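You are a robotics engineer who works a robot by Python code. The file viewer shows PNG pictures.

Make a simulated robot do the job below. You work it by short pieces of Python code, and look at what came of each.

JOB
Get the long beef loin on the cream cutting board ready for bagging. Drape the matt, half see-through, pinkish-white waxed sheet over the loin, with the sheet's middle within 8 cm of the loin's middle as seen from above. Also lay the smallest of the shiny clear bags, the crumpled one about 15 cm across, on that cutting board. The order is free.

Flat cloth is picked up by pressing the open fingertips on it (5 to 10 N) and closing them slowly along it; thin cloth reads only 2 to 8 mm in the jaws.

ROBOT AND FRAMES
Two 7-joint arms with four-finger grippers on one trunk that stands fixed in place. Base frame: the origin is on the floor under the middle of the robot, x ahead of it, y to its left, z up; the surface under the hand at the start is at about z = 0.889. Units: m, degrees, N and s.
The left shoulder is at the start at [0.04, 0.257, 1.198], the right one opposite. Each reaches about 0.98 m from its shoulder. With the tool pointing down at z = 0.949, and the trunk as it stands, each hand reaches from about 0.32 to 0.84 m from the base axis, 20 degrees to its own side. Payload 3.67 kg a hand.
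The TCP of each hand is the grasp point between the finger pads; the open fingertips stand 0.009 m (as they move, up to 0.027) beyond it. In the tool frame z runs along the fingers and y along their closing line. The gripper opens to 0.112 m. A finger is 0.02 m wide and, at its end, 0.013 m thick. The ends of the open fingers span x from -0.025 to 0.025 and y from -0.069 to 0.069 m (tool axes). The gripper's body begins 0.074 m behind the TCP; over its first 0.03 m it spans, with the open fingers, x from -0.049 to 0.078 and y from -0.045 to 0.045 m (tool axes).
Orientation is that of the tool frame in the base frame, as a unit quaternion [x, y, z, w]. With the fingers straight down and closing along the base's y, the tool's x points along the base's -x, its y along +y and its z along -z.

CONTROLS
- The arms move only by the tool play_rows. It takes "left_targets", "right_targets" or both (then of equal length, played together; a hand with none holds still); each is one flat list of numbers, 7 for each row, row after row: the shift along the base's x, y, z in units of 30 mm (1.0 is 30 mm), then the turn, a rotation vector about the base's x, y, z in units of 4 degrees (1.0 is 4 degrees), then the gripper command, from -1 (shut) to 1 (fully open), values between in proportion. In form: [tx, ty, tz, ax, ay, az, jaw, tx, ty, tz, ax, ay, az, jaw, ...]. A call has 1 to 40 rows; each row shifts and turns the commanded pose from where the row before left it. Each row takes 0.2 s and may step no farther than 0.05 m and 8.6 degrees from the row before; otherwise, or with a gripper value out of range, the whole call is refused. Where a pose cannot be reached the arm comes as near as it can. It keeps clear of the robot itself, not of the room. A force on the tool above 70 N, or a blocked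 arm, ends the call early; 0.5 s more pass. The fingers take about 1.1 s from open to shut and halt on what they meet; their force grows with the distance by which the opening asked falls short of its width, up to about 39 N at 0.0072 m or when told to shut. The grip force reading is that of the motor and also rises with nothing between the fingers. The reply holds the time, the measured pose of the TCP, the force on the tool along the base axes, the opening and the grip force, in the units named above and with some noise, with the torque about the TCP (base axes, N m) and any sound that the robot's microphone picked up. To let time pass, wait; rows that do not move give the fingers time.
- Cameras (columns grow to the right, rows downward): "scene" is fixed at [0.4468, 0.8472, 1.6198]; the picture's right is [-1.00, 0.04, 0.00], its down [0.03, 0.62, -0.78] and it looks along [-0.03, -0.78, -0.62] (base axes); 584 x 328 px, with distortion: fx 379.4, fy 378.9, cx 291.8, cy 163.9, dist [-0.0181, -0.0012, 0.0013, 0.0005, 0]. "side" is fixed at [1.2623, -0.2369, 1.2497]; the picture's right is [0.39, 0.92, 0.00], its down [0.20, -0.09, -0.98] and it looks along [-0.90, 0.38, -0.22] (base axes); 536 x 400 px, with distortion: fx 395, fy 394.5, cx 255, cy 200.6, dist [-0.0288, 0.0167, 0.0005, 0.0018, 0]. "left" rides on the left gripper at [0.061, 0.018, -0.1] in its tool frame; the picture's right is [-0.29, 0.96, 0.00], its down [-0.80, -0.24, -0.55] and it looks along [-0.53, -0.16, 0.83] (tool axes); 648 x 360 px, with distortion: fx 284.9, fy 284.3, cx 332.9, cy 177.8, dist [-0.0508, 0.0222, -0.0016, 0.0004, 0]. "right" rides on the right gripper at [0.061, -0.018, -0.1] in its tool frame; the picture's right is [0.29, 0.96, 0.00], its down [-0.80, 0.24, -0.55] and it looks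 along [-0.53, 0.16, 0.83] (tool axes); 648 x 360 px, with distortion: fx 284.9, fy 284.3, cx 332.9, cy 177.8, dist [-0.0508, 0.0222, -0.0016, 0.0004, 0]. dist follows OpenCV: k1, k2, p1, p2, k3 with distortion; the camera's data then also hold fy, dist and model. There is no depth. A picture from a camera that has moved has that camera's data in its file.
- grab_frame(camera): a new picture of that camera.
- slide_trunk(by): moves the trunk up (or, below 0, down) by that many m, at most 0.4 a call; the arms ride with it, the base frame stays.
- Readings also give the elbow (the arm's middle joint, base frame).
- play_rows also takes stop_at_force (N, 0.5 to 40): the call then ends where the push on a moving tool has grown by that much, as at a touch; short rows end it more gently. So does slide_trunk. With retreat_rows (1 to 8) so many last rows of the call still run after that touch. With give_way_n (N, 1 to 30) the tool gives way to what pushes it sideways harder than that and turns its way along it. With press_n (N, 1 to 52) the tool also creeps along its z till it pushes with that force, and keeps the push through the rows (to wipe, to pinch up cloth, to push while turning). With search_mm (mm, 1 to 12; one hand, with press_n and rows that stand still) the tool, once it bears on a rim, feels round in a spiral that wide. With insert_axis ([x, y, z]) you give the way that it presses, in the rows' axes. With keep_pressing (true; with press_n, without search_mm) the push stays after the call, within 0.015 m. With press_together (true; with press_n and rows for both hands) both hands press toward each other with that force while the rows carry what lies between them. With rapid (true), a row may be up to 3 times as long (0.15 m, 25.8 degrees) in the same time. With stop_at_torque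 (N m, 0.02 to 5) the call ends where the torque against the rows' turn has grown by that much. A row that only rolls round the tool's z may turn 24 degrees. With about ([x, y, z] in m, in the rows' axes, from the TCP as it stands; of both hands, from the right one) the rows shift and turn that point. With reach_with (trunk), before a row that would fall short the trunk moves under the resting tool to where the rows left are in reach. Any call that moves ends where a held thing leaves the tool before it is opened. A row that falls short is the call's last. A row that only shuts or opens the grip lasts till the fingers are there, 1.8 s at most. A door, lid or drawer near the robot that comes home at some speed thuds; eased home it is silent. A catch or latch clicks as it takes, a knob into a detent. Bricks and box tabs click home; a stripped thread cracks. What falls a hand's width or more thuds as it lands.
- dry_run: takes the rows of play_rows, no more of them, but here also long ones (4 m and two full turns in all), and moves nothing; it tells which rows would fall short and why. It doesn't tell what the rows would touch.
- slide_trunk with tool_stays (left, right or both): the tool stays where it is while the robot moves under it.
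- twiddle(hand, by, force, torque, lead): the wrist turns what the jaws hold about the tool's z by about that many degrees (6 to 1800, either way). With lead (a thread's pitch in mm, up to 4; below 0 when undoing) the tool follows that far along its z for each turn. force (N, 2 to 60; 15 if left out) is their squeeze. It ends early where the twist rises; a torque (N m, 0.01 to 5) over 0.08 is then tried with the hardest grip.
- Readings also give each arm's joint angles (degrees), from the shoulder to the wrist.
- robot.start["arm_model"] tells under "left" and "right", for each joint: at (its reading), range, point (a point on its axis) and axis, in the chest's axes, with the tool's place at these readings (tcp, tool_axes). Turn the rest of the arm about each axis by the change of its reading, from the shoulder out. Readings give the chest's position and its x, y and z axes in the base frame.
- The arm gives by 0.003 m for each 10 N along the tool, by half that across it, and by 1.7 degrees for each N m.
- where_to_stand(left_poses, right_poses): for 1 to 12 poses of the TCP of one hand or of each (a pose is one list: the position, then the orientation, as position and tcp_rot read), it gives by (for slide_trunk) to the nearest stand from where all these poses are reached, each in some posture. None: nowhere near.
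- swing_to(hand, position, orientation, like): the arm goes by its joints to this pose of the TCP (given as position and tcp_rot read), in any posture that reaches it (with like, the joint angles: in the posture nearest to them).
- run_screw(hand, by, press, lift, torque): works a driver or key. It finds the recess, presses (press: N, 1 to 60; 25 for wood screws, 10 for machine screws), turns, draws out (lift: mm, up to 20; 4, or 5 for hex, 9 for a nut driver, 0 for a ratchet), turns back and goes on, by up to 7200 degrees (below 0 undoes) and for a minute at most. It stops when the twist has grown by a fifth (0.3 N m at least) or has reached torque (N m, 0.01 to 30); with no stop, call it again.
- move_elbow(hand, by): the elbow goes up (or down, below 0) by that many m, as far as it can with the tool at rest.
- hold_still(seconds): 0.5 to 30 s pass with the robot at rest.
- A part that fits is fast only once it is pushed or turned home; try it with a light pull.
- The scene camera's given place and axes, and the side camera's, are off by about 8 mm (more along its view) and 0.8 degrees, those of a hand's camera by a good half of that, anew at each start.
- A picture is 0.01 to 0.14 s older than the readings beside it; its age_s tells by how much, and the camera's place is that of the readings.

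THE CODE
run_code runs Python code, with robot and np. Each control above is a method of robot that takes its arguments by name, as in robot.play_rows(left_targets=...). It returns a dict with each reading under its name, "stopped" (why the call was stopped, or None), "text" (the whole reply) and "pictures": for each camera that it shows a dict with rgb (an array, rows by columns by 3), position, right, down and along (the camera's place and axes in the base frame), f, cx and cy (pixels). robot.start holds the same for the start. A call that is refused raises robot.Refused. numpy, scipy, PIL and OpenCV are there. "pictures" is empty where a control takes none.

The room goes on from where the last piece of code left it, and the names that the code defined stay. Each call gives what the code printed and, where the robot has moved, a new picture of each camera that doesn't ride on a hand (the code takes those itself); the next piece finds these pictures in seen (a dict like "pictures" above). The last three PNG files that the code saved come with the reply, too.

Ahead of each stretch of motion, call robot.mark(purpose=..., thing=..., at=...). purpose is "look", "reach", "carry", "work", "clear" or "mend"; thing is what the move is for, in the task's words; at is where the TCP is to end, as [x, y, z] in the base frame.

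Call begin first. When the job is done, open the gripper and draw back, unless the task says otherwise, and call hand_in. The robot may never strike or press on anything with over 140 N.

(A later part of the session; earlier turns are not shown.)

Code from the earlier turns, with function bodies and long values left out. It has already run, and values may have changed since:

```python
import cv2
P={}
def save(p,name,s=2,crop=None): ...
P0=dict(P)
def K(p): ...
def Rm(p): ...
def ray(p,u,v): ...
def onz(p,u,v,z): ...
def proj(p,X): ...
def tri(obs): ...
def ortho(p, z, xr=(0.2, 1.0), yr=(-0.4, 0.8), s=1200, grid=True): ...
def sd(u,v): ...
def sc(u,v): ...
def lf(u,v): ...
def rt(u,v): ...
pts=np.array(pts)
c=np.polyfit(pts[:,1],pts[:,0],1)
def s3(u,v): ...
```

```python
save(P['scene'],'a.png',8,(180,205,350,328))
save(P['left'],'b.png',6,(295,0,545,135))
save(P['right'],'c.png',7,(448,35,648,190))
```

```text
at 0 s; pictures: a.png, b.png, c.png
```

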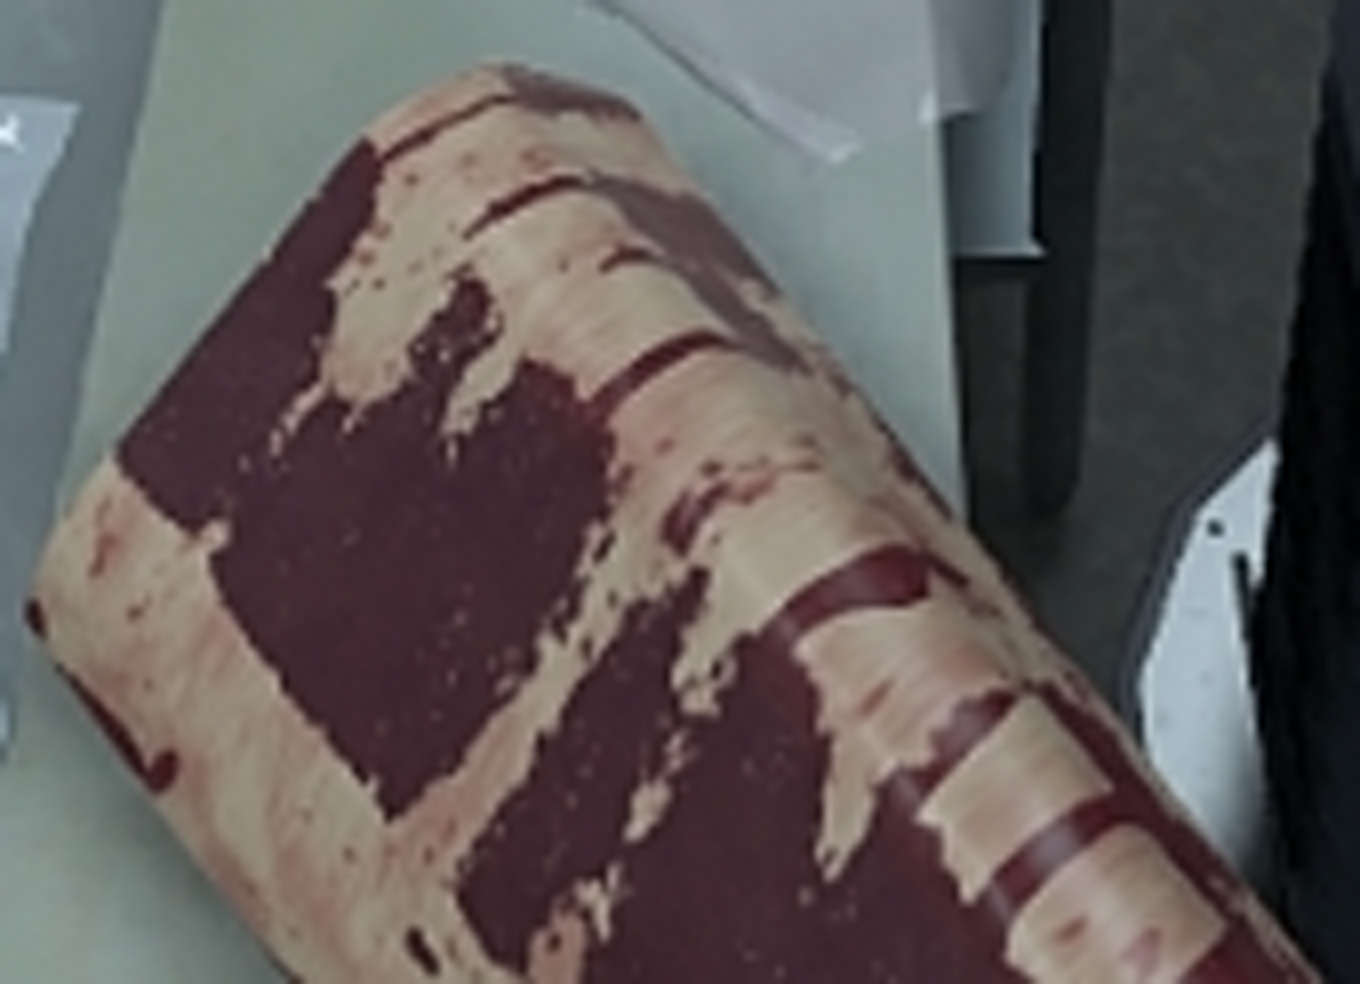

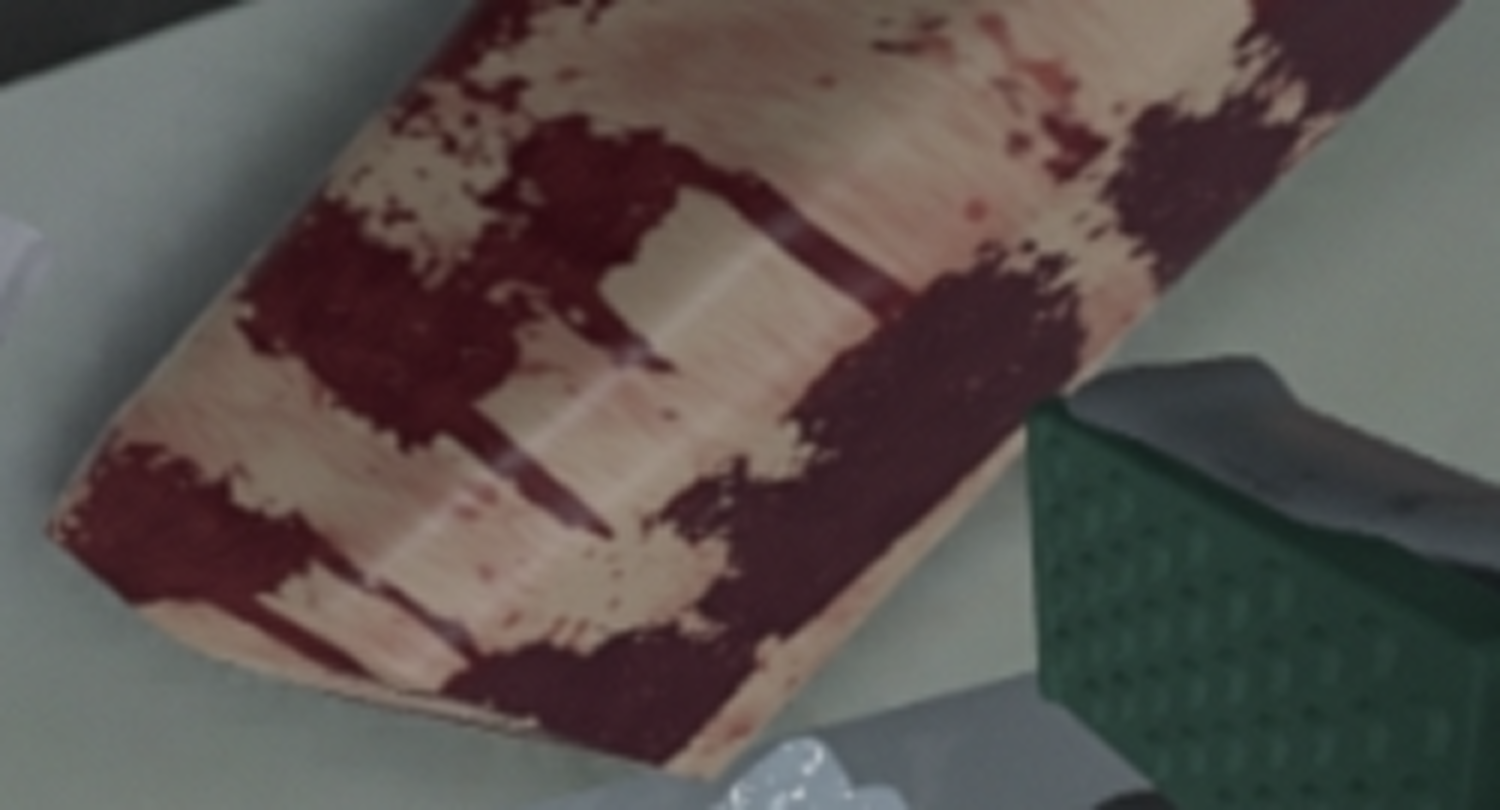

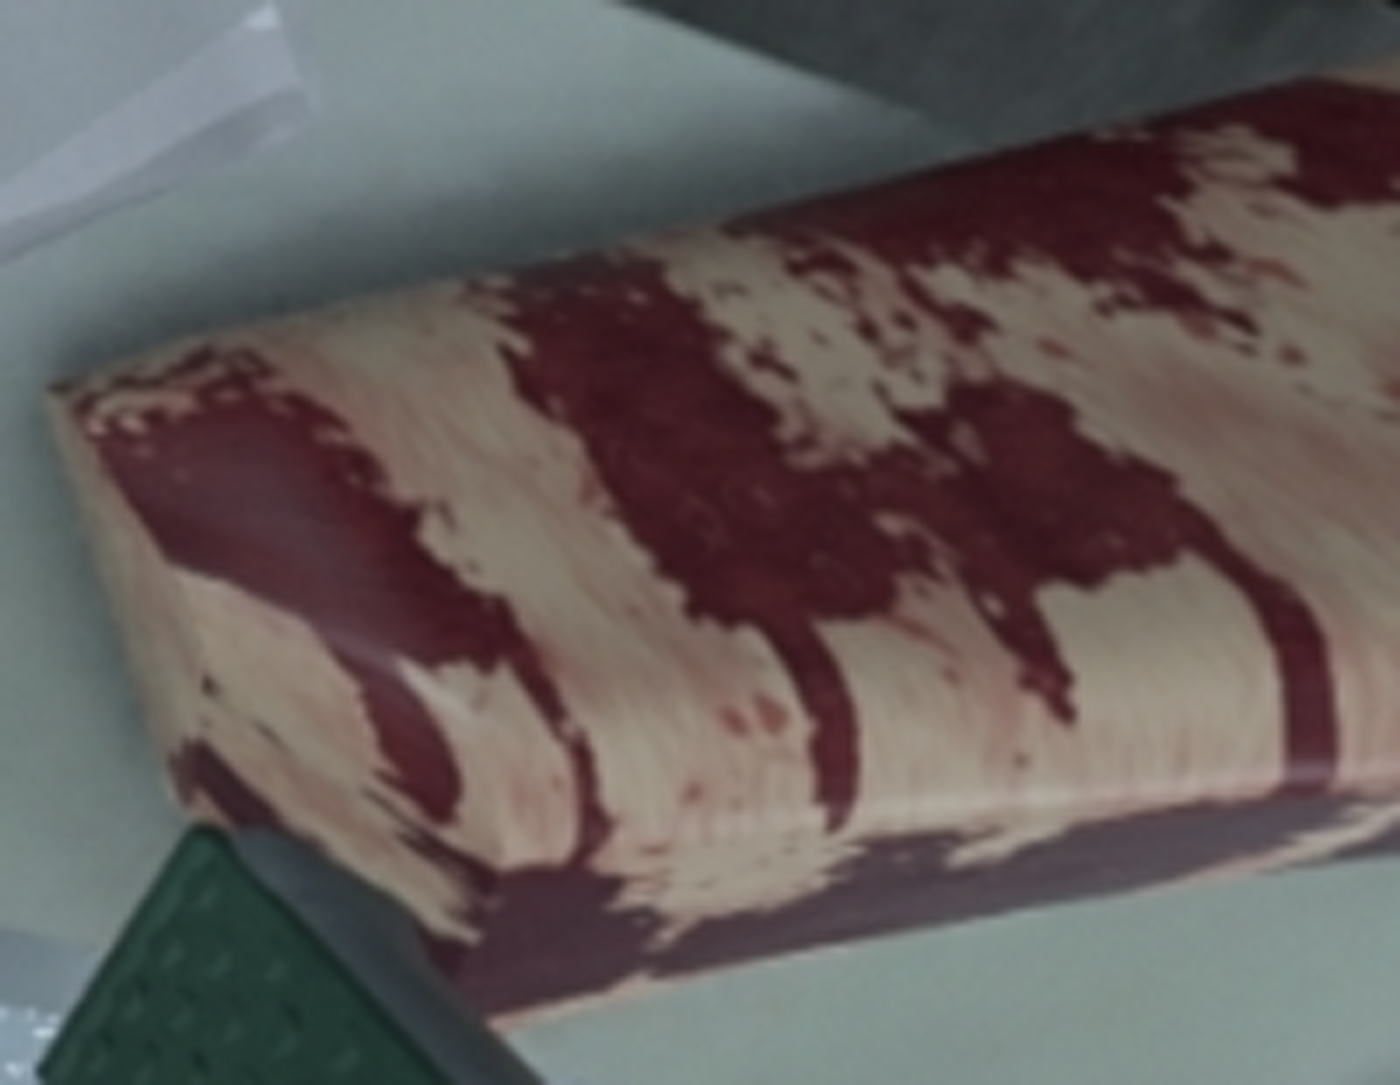

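```python
def sc8(u,v): return (P0['scene'],180+u/8-.44,205+v/8-.44)
def lf6(u,v): return (P0['left'],295+u/6-.42,v/6-.42)
def rt7(u,v): return (P0['right'],448+u/7-.43,35+v/7-.43)
pts=[]
for o in [[sd(555,488),sc8(380,160),lf6(478,655),rt7(585,865)],[sd(615,410),sc8(465,238),lf6(612,537),rt7(835,830)],[sd(722,305),sc8(598,412),lf6(897,312),rt7(1310,795)],
  [sd(832,215),sc8(775,635)],[sd(880,178),sc8(912,792)],[sd(918,152),sc8(992,905)]]:
    X,e=tri(o);print(X.round(3),e);pts.append(X)
pts=np.array(pts)
print('side features')
for o in [[sd(985,548),sc8(390,820)],[sd(1033,572),sc8(422,948)],[sd(862,745),sc8(115,455),lf6(665,765)],[sd(925,228),sc8(828,872)],[sd(762,445),sc8(452,455)]]:
    X,e=tri(o);print(X.round(3),e)
c=np.polyfit(pts[:,1],pts[:,0],1);print(c, np.polyfit(pts[:,1],pts[:,2],1))
for uv in [(960,122),(1000,100)]:
    o,d=ray(*sd(*uv)); t=(c[0]*o[1]+c[1]-o[0])/(d[0]-c[0]*d[1]); print(uv,o+d*t,d)
```

```text
[0.56  0.272 0.999] [0.0059, 0.0061, 0.0013, 0.0017]
[0.534 0.31  1.011] [0.0057, 0.006, 0.0007, 0.0018]
[0.495 0.379 1.027] [0.007, 0.0076, 0.0018, 0.0033]
[0.454 0.452 1.041] [0.0064, 0.0064]
[0.426 0.494 1.045] [0.0059, 0.0059]
[0.411 0.523 1.05 ] [0.0058, 0.0058]
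side features
[0.547 0.442 0.955] [0.007, 0.007]
[0.539 0.468 0.942] [0.0061, 0.0061]
[0.634 0.323 0.94 ] [0.0061, 0.0062, 0.0012]
[0.443 0.502 1.03 ] [0.0071, 0.0071]
[0.535 0.364 0.993] [0.0069, 0.0069]
[-0.58923012  0.71844416] [0.19942492 0.94814974]
(960, 122) [0.39616289 0.54695314 1.05937931] [-0.73179964  0.66227788 -0.16080204]
(1000, 100) [0.37351712 0.58538595 1.06137457] [-0.72531217  0.67104579 -0.15368739]
at 0 s; pictures: none, as the robot has not moved
```

```python
from scipy.spatial.transform import Rotation as Ro, Slerp
from scipy.interpolate import PchipInterpolator
S=dict(robot.start)
def upd(r,pr=True):
    S.update({k:v for k,v in r.items() if k!='pictures'})
    if pr: print(r['text'])
    return r
DOWN=Ro.from_quat([0,1,0,0])
def ori(yaw,tilt=0,tdir=0):
    # fingers lean by tilt toward heading tdir
    ax=np.array([np.sin(np.radians(tdir)),-np.cos(np.radians(tdir)),0])
    return Ro.from_rotvec(ax*np.radians(tilt))*Ro.from_euler('z',yaw,degrees=True)*DOWN
JAW={'left':1.0,'right':1.0}
def jw(w): return w/0.112*2-1
def rows(h,wps,n,ts=None,start=None,ease=True):
    p0,R0,j0=start if start else (np.array(S[h+'_position']),Ro.from_quat(S[h+'_tcp_rot']),JAW[h])
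    Ps=np.array([p0]+[w[0] for w in wps]);Rs=np.array([np.zeros(3)]+[(w[1]*R0.inv()).as_rotvec() for w in wps]);Js=np.array([j0]+[w[2] for w in wps])
    if ts is None:
        ts=np.r_[0,np.cumsum(np.linalg.norm(np.diff(Ps,axis=0),axis=1)+1e-6)]
    ts=np.array(ts,float);ts/=ts[-1]
    u=np.linspace(0,1,n+1)
    if ease: u=0.3*u+0.7*(0.5-0.5*np.cos(np.pi*u))
    p=PchipInterpolator(ts,Ps)(u);rv=PchipInterpolator(ts,Rs)(u);j=np.clip(PchipInterpolator(ts,Js)(u),-1,1)
    out=[]
    for i in range(n):
        dr=(Ro.from_rotvec(rv[i+1])*Ro.from_rotvec(rv[i]).inv()).as_rotvec(degrees=True)
        out+=list((p[i+1]-p[i])/0.03)+list(dr/4)+[j[i+1]]
    return [float(x) for x in out]
print(ori(0,20,0).apply([0,0,1]))
poly=np.array([(0.44,0.18),(0.52,0.10),(0.585,0),(0.625,-0.08),(0.645,-0.14),(0.665,-0.2),(0.665,-0.31),(0.61,-0.36),(0.57,-0.36),(0.48,-0.28),(0.40,-0.2),(0.355,-0.12),(0.34,-0.02),(0.35,0.07),(0.385,0.15)],np.float32)
m=cv2.moments(poly);print('sheet centroid',m['m10']/m['m00'],m['m01']/m['m00'],np.degrees(0.5*np.arctan2(2*m['mu11'],m['mu20']-m['mu02'])))
GL=np.array([0.492,0.062]);GR=np.array([0.612,-0.262]);YAW=20.3
J=jw(0.07)
A=np.array([-0.508,0.861]);N=np.array([0.861,0.508]);M=np.array([0.475,0.42])
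def L(s,l,z): return np.r_[M+A*s+N*l,z]
wl=[(np.r_[GL,0.94],ori(YAW),J)];wr=[(np.r_[GR,0.94],ori(YAW),J)]
print(robot.dry_run(left_targets=rows('left',wl,14),right_targets=rows('right',wr,14))['text'])
wl2=[(np.r_[GL,0.91],ori(YAW),J),(np.r_[GL+[-.02,.04],1.16],ori(YAW),-1),(L(.14,-.07,1.22),ori(30.5,10,30),-1),(L(.14,.05,1.07),ori(30.5,15,30),-1)]
wr2=[(np.r_[GR,0.91],ori(YAW),J),(np.r_[GR+[-.03,.07],1.16],ori(YAW),-1),(L(-.16,-.07,1.18),ori(30.5,10,30),-1),(L(-.16,.05,1.03),ori(30.5,20,30),-1)]
print(robot.dry_run(left_targets=rows('left',wl2,40,ts=[0,.45,.7,1.15,1.35],ease=False),right_targets=rows('right',wr2,40,ts=[0,.45,.7,1.15,1.35],ease=False))['text'])
```

```text
[ 0.34202014  0.         -0.93969262]
sheet centroid 0.49991210193234464 -0.09974049953543718 -65.3867569268964
left hand would fall short: row 13, 14 (row 13: joint 1, 2 at its end (1 is at the shoulder); short by 0.018 m and 1.0 degrees; another posture of the arm reaches the last pose; with reach_with the robot looks for a place from which the rows are in reach)
left hand would fall short: row 10, 11, 12, 13, 14, 15 (row 10: joint 1, 2 at its end (1 is at the shoulder); short by 0.018 m and 1.0 degrees; another posture of the arm reaches the last pose; with reach_with the robot looks for a place from which the rows are in reach)
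at 0 s; pictures: scene, side
```

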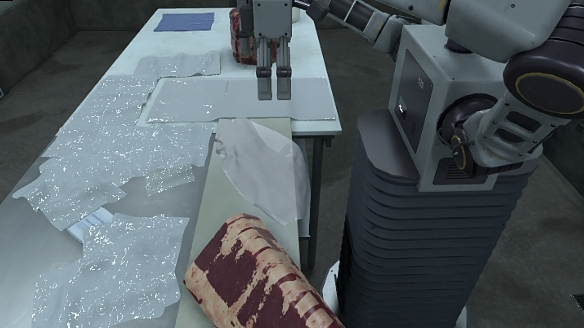

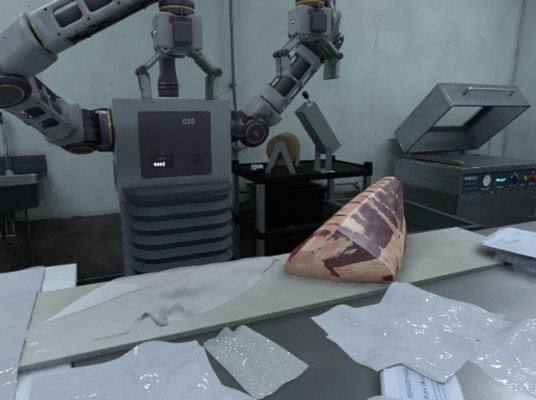

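```python
from scipy.optimize import least_squares
AM=robot.start['arm_model']
def fk(h,q):
    m=AM[h];R=np.eye(3);t=np.zeros(3);pts=[]
    for i in range(7):
        a=np.array(m['axis'][i]);a=a/np.linalg.norm(a);p=np.array(m['point'][i])
        pts.append(R@p+t)
        Ri=Ro.from_rotvec(a*np.radians(q[i]-m['at'][i])).as_matrix()
        t=R@(p-Ri@p)+t;R=R@Ri
    C=np.array(S['chest axes']).T;c=np.array(S['chest position'])
    return C@(R@np.array(m['tcp'])+t)+c,Ro.from_matrix(C@R@np.array(m['tool_axes']).T),np.array(pts)@C.T+c
def ik(h,p,R,q0,w=1e-4):
    rg=np.array(AM[h]['range'])
    def f(q):
        a,b,_=fk(h,q);return np.r_[a-p,0.2*(b*R.inv()).as_rotvec(),w*np.radians(q-q0)*10]
    r=least_squares(f,np.clip(q0,rg[:,0]+1,rg[:,1]-1),bounds=(rg[:,0],rg[:,1]));return r.x,np.linalg.norm(r.fun[:6])
q0=np.array(S['left_joint angles'])
print(fk('left',q0)[0])
np.set_printoptions(precision=3,suppress=True,linewidth=150)
for seed in ([90,25,-70,95,100,-100,60],[70,25,-50,95,100,-100,60],[60,25,-40,95,120,-100,60],[105,25,-80,95,100,-100,60],[90,25,-70,95,-70,100,-110]):
    q,e=ik('left',np.r_[GL,1.0],ori(YAW),np.array(seed,float));print(q,e,fk('left',q)[2][3])
    for u in np.linspace(0,1,7):
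        a,b,pp=fk('left',q0+(q-q0)*u);print('   ',a,b.apply([0,0,1]),pp[3])
```

```text
[0.44526508 0.23418453 1.33755782]
[ 83.415  34.825 -79.754 108.553  86.908 -97.842  93.303] 4.8623825533996724e-06 [0.345 0.431 1.169]
    [0.445 0.234 1.338] [ 0.005 -0.    -1.   ] [0.13  0.466 1.467]
    [0.441 0.403 1.313] [ 0.094 -0.116 -0.989] [0.062 0.547 1.398]
    [0.437 0.484 1.22 ] [ 0.101 -0.268 -0.958] [0.042 0.596 1.295]
    [0.464 0.454 1.112] [ 0.032 -0.396 -0.918] [0.08  0.607 1.194]
    [0.501 0.336 1.041] [-0.076 -0.413 -0.908] [0.165 0.58  1.13 ]
    [0.513 0.186 1.014] [-0.125 -0.27  -0.955] [0.265 0.518 1.122]
    [0.492 0.062 1.   ] [-0. -0. -1.] [0.345 0.431 1.169]
[  69.683   31.133  -64.903  108.552   77.4   -108.517   91.795] 4.786786458550577e-06 [0.341 0.413 1.101]
    [0.445 0.234 1.338] [ 0.005 -0.    -1.   ] [0.13  0.466 1.467]
    [0.441 0.403 1.309] [ 0.071 -0.091 -0.993] [0.069 0.548 1.395]
    [0.433 0.488 1.213] [ 0.055 -0.217 -0.975] [0.05  0.597 1.29 ]
    [0.454 0.469 1.101] [-0.022 -0.324 -0.946] [0.084 0.607 1.183]
    [0.49  0.362 1.023] [-0.118 -0.336 -0.935] [0.161 0.575 1.106]
    [0.509 0.211 0.996] [-0.144 -0.213 -0.966] [0.257 0.508 1.077]
    [0.492 0.062 1.   ] [-0. -0. -1.] [0.341 0.413 1.101]
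[  68.299   30.556  -63.394  108.552   76.31  -109.664   91.512] 6.1319290467691155e-06 [0.34  0.411 1.094]
    [0.445 0.234 1.338] [ 0.005 -0.    -1.   ] [0.13  0.466 1.467]
    [0.441 0.403 1.308] [ 0.069 -0.088 -0.994] [0.07  0.549 1.394]
    [0.433 0.489 1.212] [ 0.05  -0.212 -0.976] [0.051 0.597 1.289]
    [0.453 0.471 1.099] [-0.027 -0.317 -0.948] [0.084 0.606 1.182]
    [0.489 0.364 1.021] [-0.122 -0.328 -0.937] [0.161 0.574 1.103]
    [0.509 0.213 0.994] [-0.147 -0.208 -0.967] [0.256 0.506 1.072]
    [0.492 0.062 1.   ] [-0. -0. -1.] [0.34  0.411 1.094]
[ 93.058  35.527 -90.115 108.553  92.893 -90.788  93.314] 4.991669829290186e-06 [0.344 0.435 1.214]
    [0.445 0.234 1.338] [ 0.005 -0.    -1.   ] [0.13  0.466 1.467]
    [0.441 0.404 1.315] [ 0.111 -0.136 -0.984] [0.056 0.547 1.398]
    [0.44  0.481 1.222] [ 0.133 -0.309 -0.942] [0.036 0.596 1.294]
    [0.472 0.441 1.118] [ 0.066 -0.452 -0.89 ] [0.08  0.607 1.196]
    [0.509 0.313 1.053] [-0.053 -0.471 -0.881] [0.17  0.58  1.142]
    [0.514 0.164 1.025] [-0.117 -0.311 -0.943] [0.271 0.519 1.15 ]
    [0.492 0.062 1.   ] [-0.  0. -1.] [0.344 0.435 1.214]
[ 85.804  35.133 -82.31  108.537 -91.581  96.101 -86.639] 4.624458880716396e-06 [0.345 0.433 1.18 ]
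    [0.445 0.234 1.338] [ 0.005 -0.    -1.   ] [0.13  0.466 1.467]
    [0.579 0.46  1.382] [ 0.72   0.139 -0.68 ] [0.06  0.547 1.398]
    [0.629 0.588 1.407] [ 0.974  0.195 -0.112] [0.04  0.596 1.295]
    [0.663 0.493 1.379] [ 0.932 -0.219  0.288] [0.08  0.607 1.195]
    [0.628 0.238 1.288] [ 0.492 -0.847  0.2  ] [0.166 0.58  1.133]
    [0.516 0.051 1.12 ] [-0.111 -0.868 -0.485] [0.266 0.519 1.129]
    [0.492 0.062 1.   ] [-0.  0. -1.] [0.345 0.433 1.18 ]
at 0 s; pictures: none, as the robot has not moved
```

```python
for z in (1.12,1.16):
    q,e=ik('left',np.r_[GL,z],ori(YAW),np.array([105,25,-80,95,100,-100,60.]));print(q,e,fk('left',q)[2][3])
    for u in np.linspace(0,1,9):
        a,b,pp=fk('left',q0+(q-q0)*u);print('   ',a,b.apply([0,0,1]),pp[3])
qL=q
```

```text
[102.518  33.941 -84.367 104.471 103.378 -99.471  92.43 ] 3.753681132197822e-06 [0.341 0.426 1.268]
    [0.445 0.234 1.338] [ 0.005 -0.    -1.   ] [0.13  0.466 1.467]
    [0.437 0.365 1.343] [ 0.101 -0.117 -0.988] [0.066 0.53  1.42 ]
    [0.424 0.451 1.302] [ 0.152 -0.263 -0.953] [0.032 0.577 1.347]
    [0.432 0.476 1.238] [ 0.15  -0.412 -0.899] [0.038 0.603 1.266]
    [0.462 0.437 1.178] [ 0.089 -0.523 -0.848] [0.083 0.607 1.198]
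    [0.496 0.351 1.144] [-0.012 -0.554 -0.833] [0.154 0.589 1.16 ]
    [0.514 0.24  1.132] [-0.102 -0.474 -0.875] [0.233 0.55  1.161]
    [0.508 0.136 1.129] [-0.113 -0.281 -0.953] [0.301 0.494 1.201]
    [0.492 0.062 1.12 ] [-0.  0. -1.] [0.341 0.426 1.268]
[ 105.621   32.86   -82.675  101.819  106.437 -102.463   91.888] 3.4508717426895954e-06 [0.34  0.421 1.286]
    [0.445 0.234 1.338] [ 0.005 -0.    -1.   ] [0.13  0.466 1.467]
    [0.434 0.365 1.348] [ 0.105 -0.125 -0.987] [0.064 0.53  1.42 ]
    [0.421 0.451 1.312] [ 0.16  -0.279 -0.947] [0.031 0.577 1.345]
    [0.429 0.477 1.251] [ 0.16  -0.435 -0.886] [0.038 0.603 1.264]
    [0.46  0.44  1.197] [ 0.096 -0.549 -0.83 ] [0.085 0.607 1.197]
    [0.495 0.354 1.168] [-0.01  -0.579 -0.815] [0.158 0.587 1.162]
    [0.514 0.244 1.162] [-0.105 -0.495 -0.863] [0.238 0.547 1.169]
    [0.508 0.138 1.164] [-0.116 -0.293 -0.949] [0.304 0.49  1.214]
    [0.492 0.062 1.16 ] [-0.  0. -1.] [0.34  0.421 1.286]
at 0 s; pictures: none, as the robot has not moved
```

```python
qL,e=ik('left',np.r_[GL+[0,0.02],1.14],ori(YAW),np.array([105,25,-80,95,100,-100,60.]))
robot.mark(purpose='reach',thing='waxed sheet',at=[float(GL[0]),float(GL[1]),0.91])
try:
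    upd(robot.swing_to(hand='left',position=[float(GL[0]),float(GL[1]+0.02),1.14],orientation=ori(YAW).as_quat().tolist(),like=qL.tolist()))
    P['left']=robot.grab_frame(camera='left')['pictures']['left'];save(P['left'],'a.png',2)
except robot.Refused as ex: print('refused',ex)
```

```text
refused it found no way there; nothing moved
at 0 s; pictures: scene, side
```

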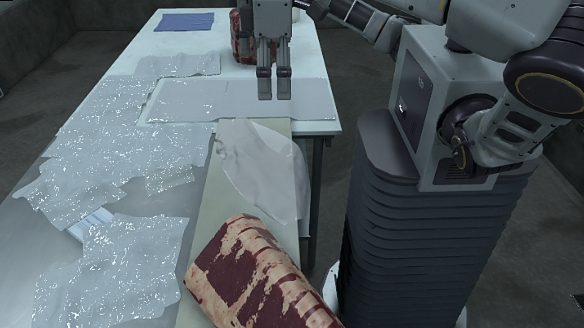

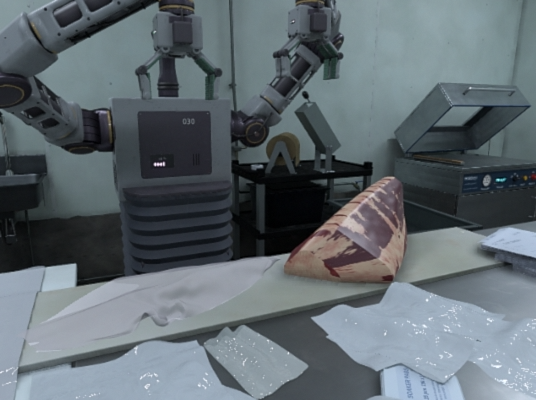

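```python
for g in [(0.492,0.062),(0.48,0.085),(0.47,0.10),(0.455,0.115),(0.45,0.13)]:
    wl=[(np.r_[g,0.905],ori(YAW),J)]
    print(g,robot.dry_run(left_targets=rows('left',wl,30,ease=False))['text'])
def dev(q):
    pp=np.array([fk('left',q0+(q-q0)*u)[0] for u in np.linspace(0,1,21)])
    a,b=pp[0],pp[-1];d=b-a;t=np.clip((pp-a)@d/(d@d),0,1)
    return np.linalg.norm(pp-a-np.outer(t,d),axis=1).max(),pp[:,2].min()
for p in [(0.49,0.08,1.14),(0.48,0.15,1.15),(0.48,0.2,1.15),(0.48,0.25,1.16),(0.47,0.3,1.17)]:
  for seed in ([70,25,-50,95,100,-100,60],[105,25,-80,95,100,-100,60.],[140,35,-120,95,120,-100,60.]):
    q,e=ik('left',np.array(p),ori(YAW),np.array(seed,float));print(p,q.round(0),round(e,4),np.array(dev(q)))
```

```text
(0.492, 0.062) left hand would fall short: row 28, 29, 30 (row 28: joint 1, 2 at its end (1 is at the shoulder); short by 0.017 m and 1.0 degrees; another posture of the arm reaches the last pose; with reach_with the robot looks for a place from which the rows are in reach)
(0.48, 0.085) left hand would fall short: row 30 (row 30: joint 1, 2 at its end (1 is at the shoulder); short by 0.014 m and 1.0 degrees; another posture of the arm reaches the last pose; with reach_with the robot looks for a place from which the rows are in reach)
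(0.47, 0.1) every row is in reach
(0.455, 0.115) every row is in reach
(0.45, 0.13) every row is in reach
(0.49, 0.08, 1.14) [  86.   32.  -63.  105.   93. -115.   93.] 0.0 [0.278 1.122]
(0.49, 0.08, 1.14) [ 104.   36.  -83.  105.  105. -101.   91.] 0.0 [0.26 1.14]
(0.49, 0.08, 1.14) [ 134.   31. -117.  105.  125.  -81.   82.] 0.0 [0.236 1.14 ]
(0.48, 0.15, 1.15) [  87.   43.  -62.  110.   97. -115.   89.] 0.0 [0.268 1.139]
(0.48, 0.15, 1.15) [ 105.   47.  -82.  110.  106. -104.   86.] 0.0 [0.259 1.15 ]
(0.48, 0.15, 1.15) [ 138.   42. -120.  110.  124.  -84.   77.] 0.0 [0.241 1.15 ]
(0.48, 0.2, 1.15) [  87.   50.  -61.  112.   98. -115.   83.] 0.0 [0.263 1.142]
(0.48, 0.2, 1.15) [ 104.   54.  -82.  112.  106. -105.   81.] 0.0 [0.259 1.15 ]
(0.48, 0.2, 1.15) [ 139.   49. -122.  112.  121.  -87.   73.] 0.0 [0.249 1.15 ]
(0.48, 0.25, 1.16) [  89.   57.  -62.  112.  100. -115.   77.] 0.0 [0.249 1.153]
(0.48, 0.25, 1.16) [ 105.   60.  -81.  112.  106. -107.   75.] 0.0 [0.251 1.157]
(0.48, 0.25, 1.16) [ 141.   55. -124.  112.  119.  -91.   69.] 0.0 [0.25  1.158]
(0.47, 0.3, 1.17) [  91.   64.  -64.  112.  102. -115.   71.] 0.0 [0.222 1.165]
(0.47, 0.3, 1.17) [ 105.   66.  -80.  112.  106. -110.   70.] 0.0 [0.228 1.166]
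(0.47, 0.3, 1.17) [ 144.   62. -124.  112.  117.  -95.   64.] 0.0 [0.234 1.165]
at 0 s; pictures: scene, side
```

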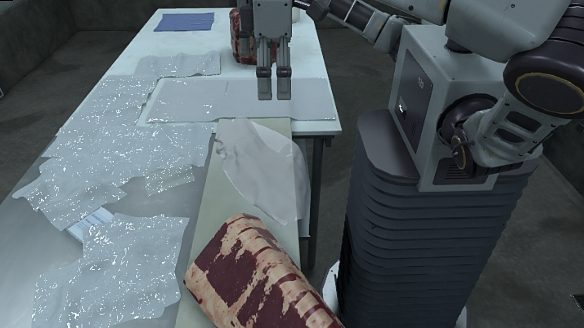

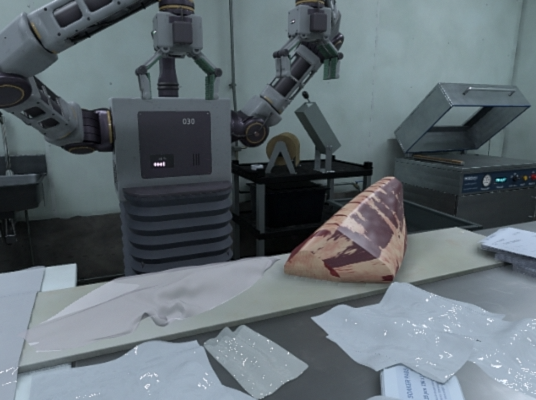

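```python
def margin(p,R,dz):
    best=None
    rg=np.array(AM['left']['range'])
    def f(q):
        a,b,_=fk('left',q);return np.r_[a+[0,0,dz]-p,0.2*(b*R.inv()).as_rotvec(),0.001*((q[0]+66)-(147-q[1]))]
    r=least_squares(f,np.array([-60,145,80,110,120,-80,80.]));return r.x
for g in [(0.492,0.062),(0.48,0.085),(0.47,0.10),(0.46,0.11),(0.455,0.12),(0.45,0.13)]:
    print(g,[ (dz,round(147-margin(np.r_[g,0.91],ori(YAW),dz)[1],1)) for dz in (0,-.05,-.1,-.15,-.2,-.25)])
print(margin(np.r_[0.47,.1,0.91],ori(YAW),-.15))
```

```text
(0.492, 0.062) [(0, np.float64(-4.3)), (-0.05, np.float64(-2.1)), (-0.1, np.float64(-0.5)), (-0.15, np.float64(0.5)), (-0.2, np.float64(0.8)), (-0.25, np.float64(0.2))]
(0.48, 0.085) [(0, np.float64(-1.4)), (-0.05, np.float64(1.1)), (-0.1, np.float64(2.9)), (-0.15, np.float64(4.1)), (-0.2, np.float64(4.5)), (-0.25, np.float64(4.1))]
(0.47, 0.1) [(0, np.float64(0.7)), (-0.05, np.float64(3.3)), (-0.1, np.float64(5.2)), (-0.15, np.float64(6.5)), (-0.2, np.float64(7.1)), (-0.25, np.float64(6.8))]
(0.46, 0.11) [(0, np.float64(2.2)), (-0.05, np.float64(4.9)), (-0.1, np.float64(7.0)), (-0.15, np.float64(8.4)), (-0.2, np.float64(9.0)), (-0.25, np.float64(8.8))]
(0.455, 0.12) [(0, np.float64(3.5)), (-0.05, np.float64(6.3)), (-0.1, np.float64(8.5)), (-0.15, np.float64(9.9)), (-0.2, np.float64(10.6)), (-0.25, np.float64(10.4))]
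(0.45, 0.13) [(0, np.float64(4.8)), (-0.05, np.float64(7.8)), (-0.1, np.float64(10.0)), (-0.15, np.float64(11.5)), (-0.2, np.float64(12.2)), (-0.25, np.float64(12.1))]
[-59.472 140.472  69.089 113.983 111.137 -80.545  88.662]
at 0 s; pictures: none, as the robot has not moved
```

```python
GL=np.array([0.478,0.083]);GR=np.array([0.612,-0.262]);YAW=21
robot.mark(purpose='reach',thing='waxed sheet',at=[float(GL[0]),float(GL[1]),0.91])
upd(robot.slide_trunk(by=-0.10),False)
wl=[(np.r_[GL+[0,0.015],1.02],ori(YAW),J),(np.r_[GL,0.935],ori(YAW),J)];wr=[(np.r_[GR+[-.012,.02],1.02],ori(YAW),J),(np.r_[GR,0.935],ori(YAW),J)]
a=dict(left_targets=rows('left',wl,14),right_targets=rows('right',wr,14))
t=robot.dry_run(**a)['text'];print(t)
def snap(*cs):
    for c in cs: P[c]=robot.grab_frame(camera=c)['pictures'][c]
if 'every row' in t:
    upd(robot.play_rows(**a));JAW.update(left=J,right=J)
    snap('left','right');save(P['left'],'a.png',2);save(P['right'],'b.png',2)
```

```text
every row is in reach
t: 5.7
left_position: [0.478, 0.0833, 0.9374]
left_tcp_rot: [-0.18, 0.984, 0.001, 0.0]
left_ft_force: [-0.4, -0.4, -0.7]
left_torque: [-0.02, -0.01, 0.0]
left_finger_gap: 0.0686
left_grasp_force: 0.0
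left_joint angles: [-53.7, 146.4, 60.2, 113.0, 114.9, -72.6, 88.5]
left_elbow: [0.2993, 0.4295, 1.2704]
right_position: [0.6142, -0.2643, 0.9366]
right_tcp_rot: [-0.181, 0.984, 0.0, 0.001]
right_ft_force: [0.1, -0.7, 0.3]
right_torque: [0.01, 0.0, 0.01]
right_finger_gap: 0.0719
right_grasp_force: 0.0
right_joint angles: [104.0, 49.6, -100.1, 91.7, -81.2, 90.1, -159.4]
right_elbow: [0.2848, -0.5035, 1.1564]
left joints allow a turn about the tool's z of: [260.0, -80.0]
right joints allow a turn about the tool's z of: [330.0, -10.0]
trunk travel left (down, up): [-0.219, 0.295]
chest position: [0.0055, -0.001, 1.0997]
chest axes: [[1.0, 0.0, -0.0047], [0.0, 1.0, 0.0006], [0.0047, -0.0006, 1.0]]
at 6 s; pictures: scene, side, a.png, b.png
```

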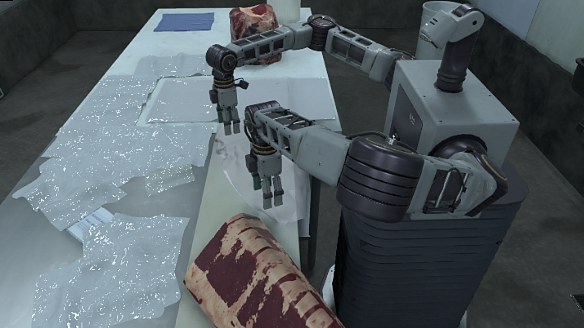

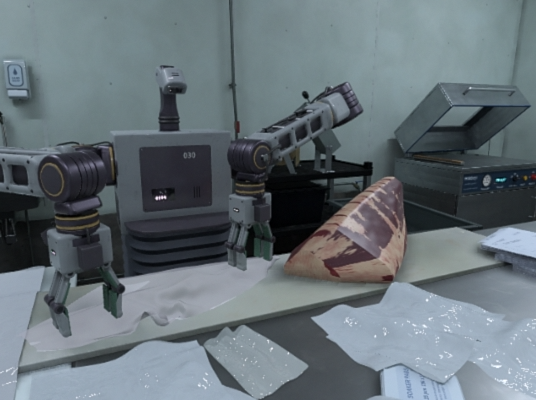

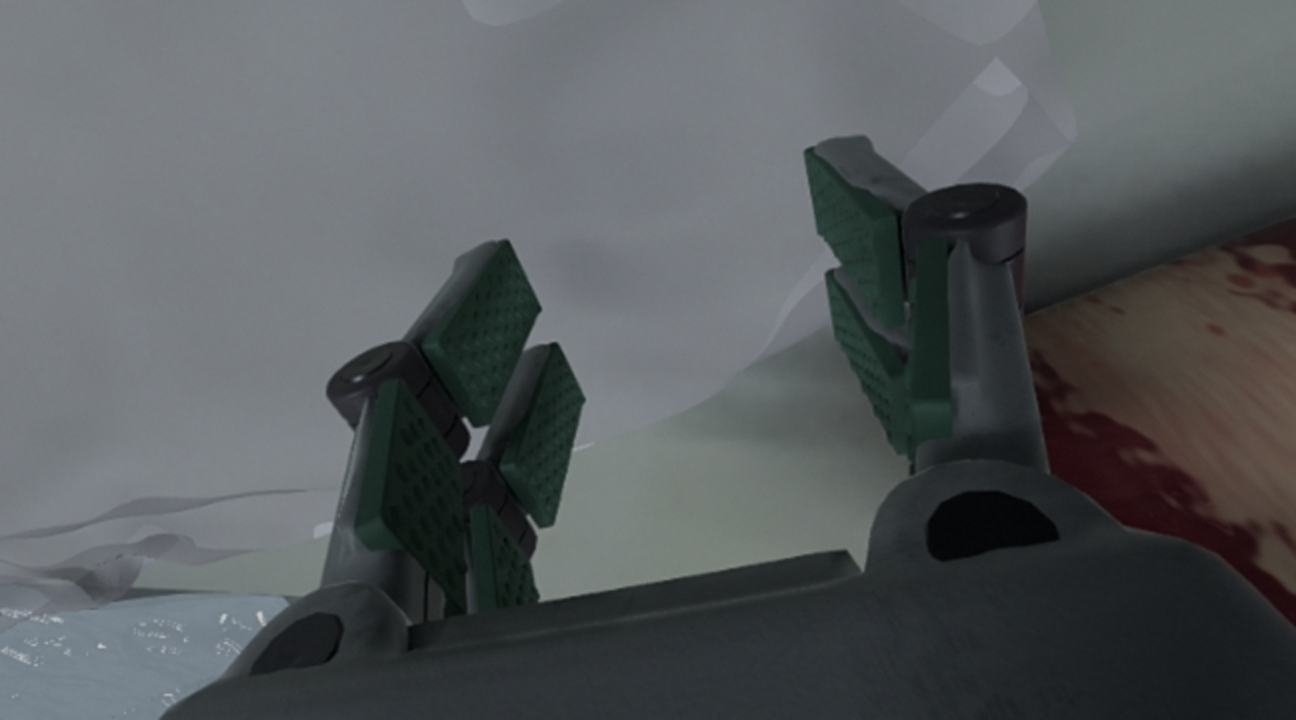

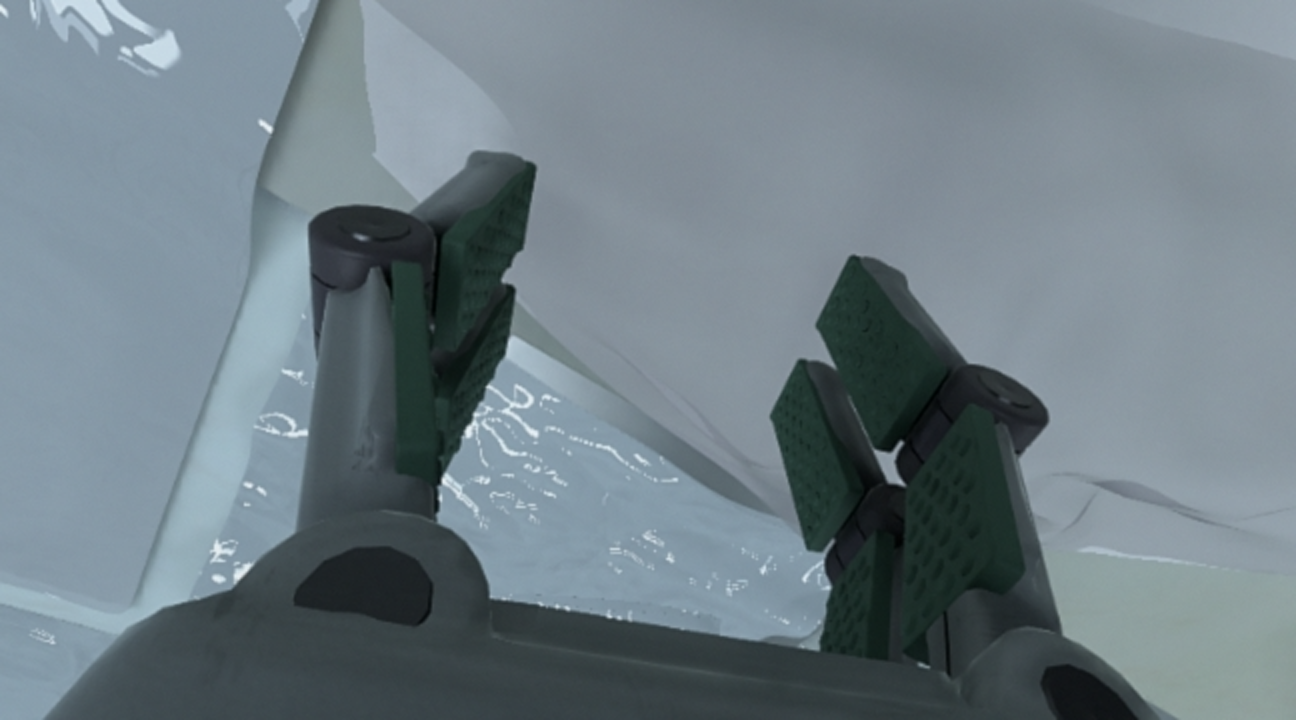

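```python
def foot(h,z,gap=0.07,c=None,R=None,span=0.12,s=4000):
    c=np.array(S[h+'_position']) if c is None else np.array(c);R=R or Ro.from_quat(S[h+'_tcp_rot'])
    xr=(c[0]-span,c[0]+span);yr=(c[1]-span,c[1]+span)
    im=ortho(P[h],z,xr,yr,s)
    for sg in(-1,1):
        q=np.array([c+R.apply([x,sg*y,0]) for x,y in[(-.025,gap/2),(.025,gap/2),(.025,gap/2+.013),(-.025,gap/2+.013)]])
        cv2.polylines(im,[np.int32(np.stack([(yr[1]-q[:,1])*s,(xr[1]-q[:,0])*s],1))],True,(255,0,0),1)
    return im
save(np.hstack([foot('left',0.889)[:950],foot('right',0.889)[:950]]),'a.png',1)
```

```text
at 6 s; pictures: a.png
```

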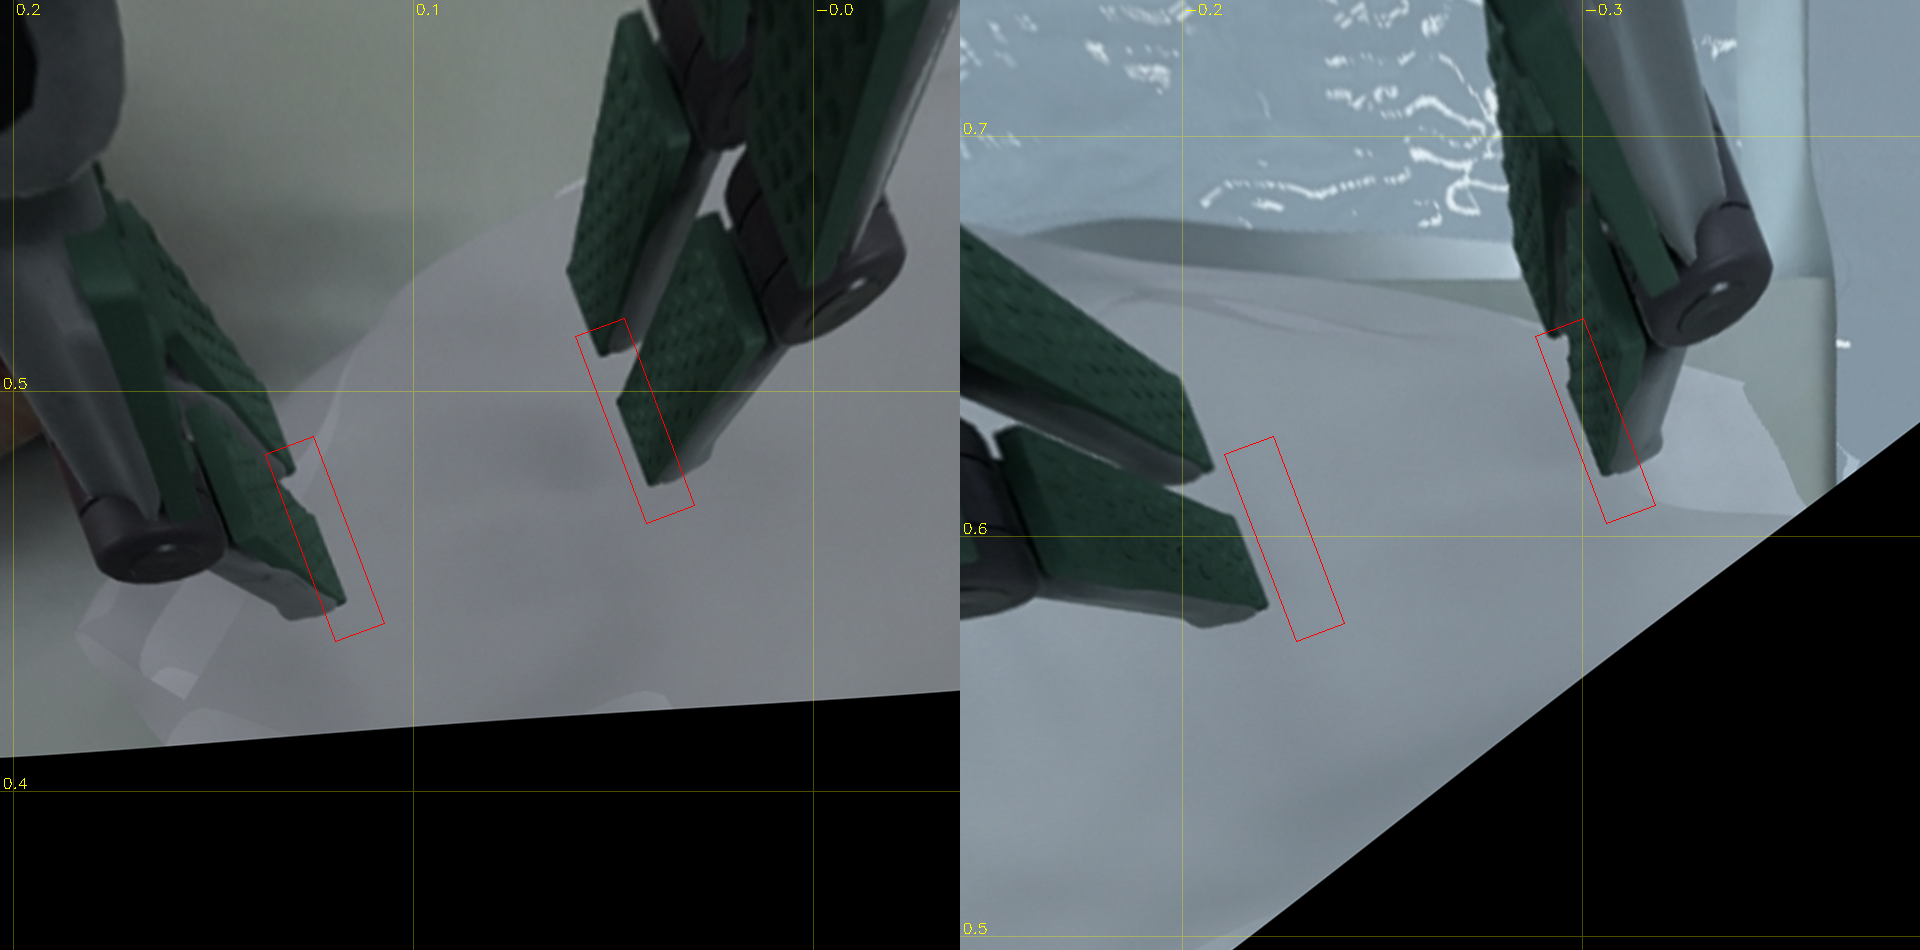

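```python
robot.mark(purpose='reach',thing='waxed sheet',at=[float(GL[0]),float(GL[1]),0.912])
dz=(0.917-S['left_position'][2])/0.03
upd(robot.play_rows(left_targets=[0,0,dz/2,0,0,0,J]*2),False)
print(S['left_position'],S['left_ft_force'])
rw=[0,0,0,0,0,0,J]*5
for j in np.linspace(J,-1,15)[1:]: rw+=[0,0,0,0,0,0,float(j)]
rw+=[0,0,0,0,0,0,-1]*2
upd(robot.play_rows(left_targets=rw,press_n=7));JAW['left']=-1
snap('left','right');save(P['left'],'a.png',2);save(foot('right',0.889),'b.png',1)
```

```text
[0.4781, 0.0836, 0.9149] [0.3, -0.3, 4.7]
t: 15.9
left_position: [0.4778, 0.0838, 0.9177]
left_tcp_rot: [-0.182, 0.983, 0.002, 0.002]
left_ft_force: [0.7, 2.0, 8.9]
left_mean force: [-0.47, 0.42, 7.06]
left_torque: [0.18, -0.06, -0.05]
left_finger_gap: 0.0058
left_grasp_force: 11.3
left_joint angles: [-54.5, 146.9, 58.5, 113.6, 113.5, -70.3, 89.1]
left_elbow: [0.3, 0.428, 1.2651]
right_position: [0.6142, -0.2641, 0.9368]
right_tcp_rot: [-0.181, 0.984, 0.0, 0.001]
right_ft_force: [0.7, -0.2, 0.1]
right_mean force: [0.02, -0.02, 0.0]
right_torque: [0.04, 0.01, 0.02]
right_finger_gap: 0.0719
right_grasp_force: 0.1
right_joint angles: [104.0, 49.4, -100.1, 91.6, -81.2, 90.1, -159.5]
right_elbow: [0.2876, -0.504, 1.1517]
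left joints allow a turn about the tool's z of: [260.0, -80.0]
trunk travel left (down, up): [-0.219, 0.295]
chest position: [0.005, -0.0011, 1.0997]
chest axes: [[1.0, 0.0, -0.0042], [0.0, 1.0, 0.0007], [0.0042, -0.0007, 1.0]]
at 16 s; pictures: scene, side, a.png, b.png
```

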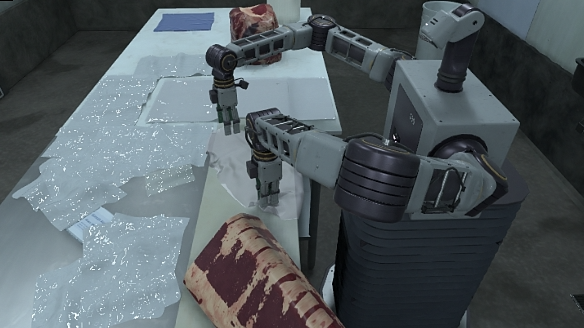

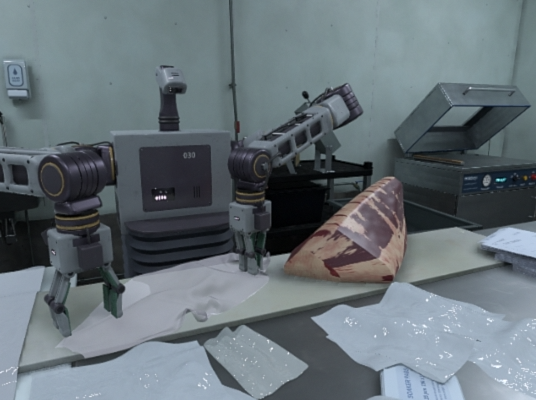

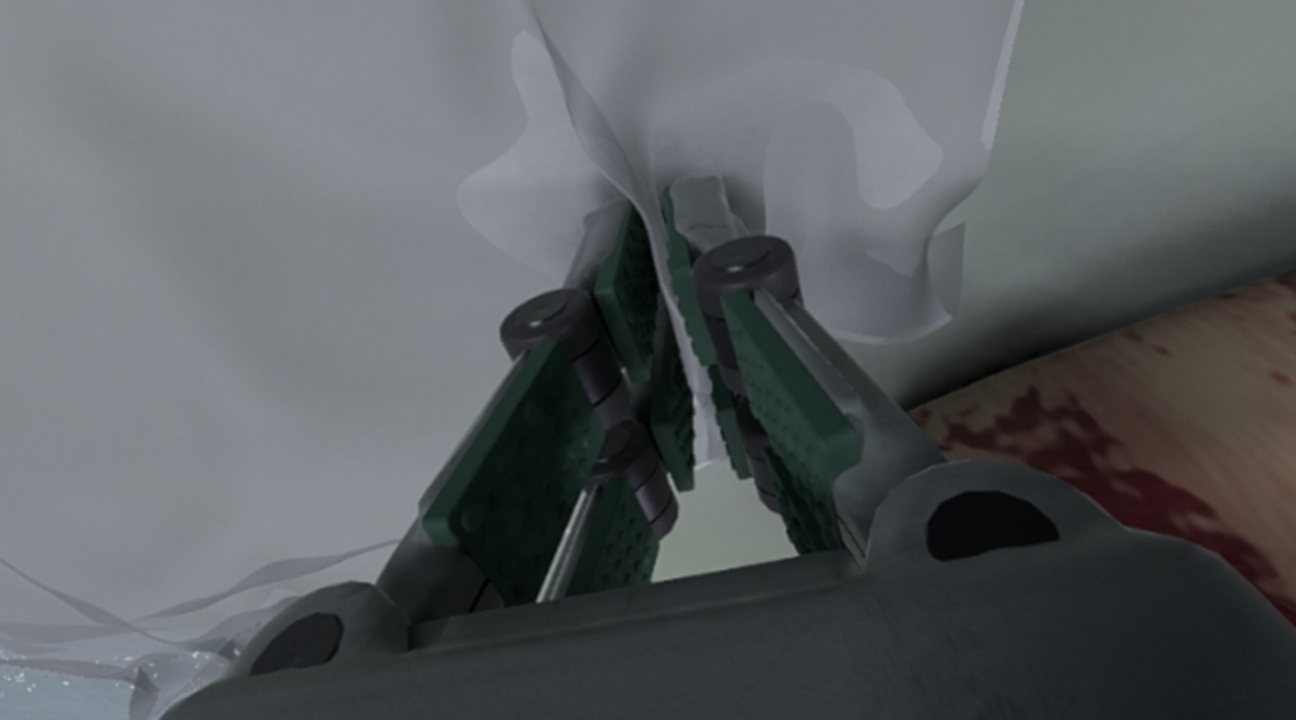

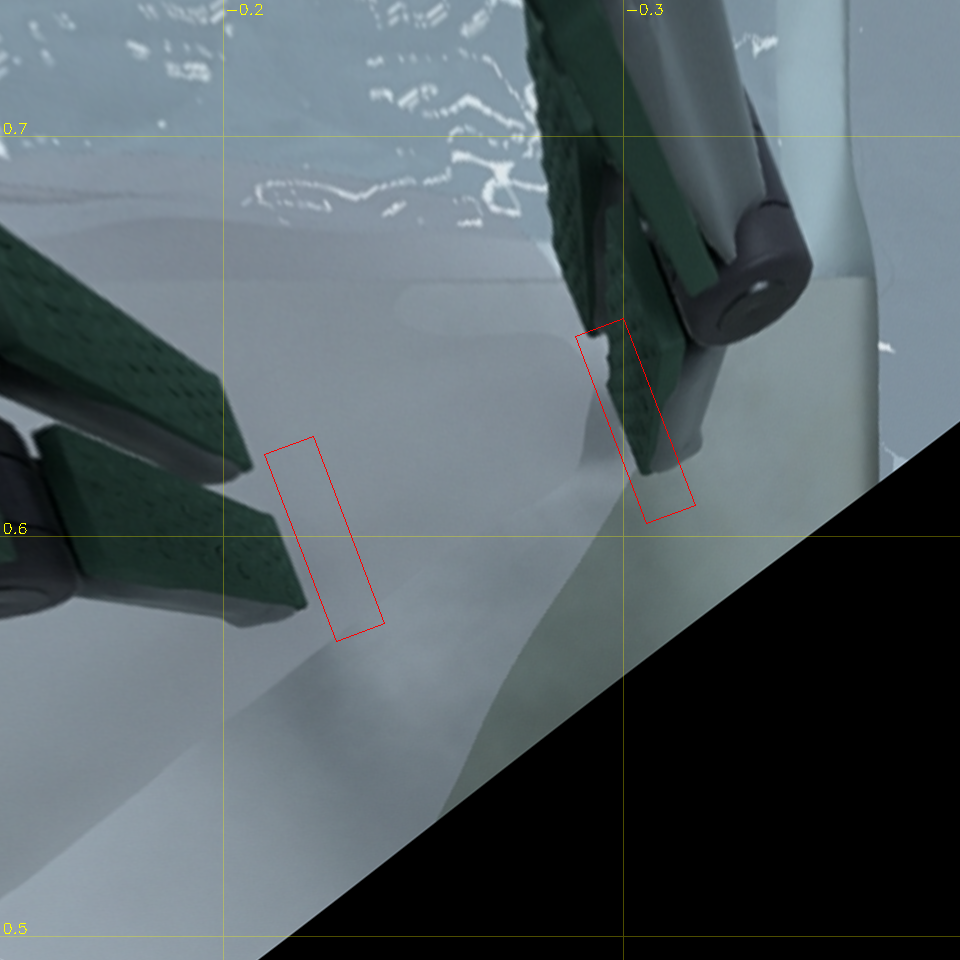

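```python
snap('scene','side')
save(P['side'],'a.png',5,(10,230,330,400));save(P['right'],'b.png',2)
save(np.vstack([ortho(P['scene'],0.892,(0.3,0.8),(-0.4,0.3),1400),ortho(P['side'],0.892,(0.3,0.8),(-0.4,0.3),1400)]),'c.png',1)
print(robot.grab_frame(camera='left')['text'])
```

```text
taken
at 16 s; pictures: a.png, b.png, c.png
```

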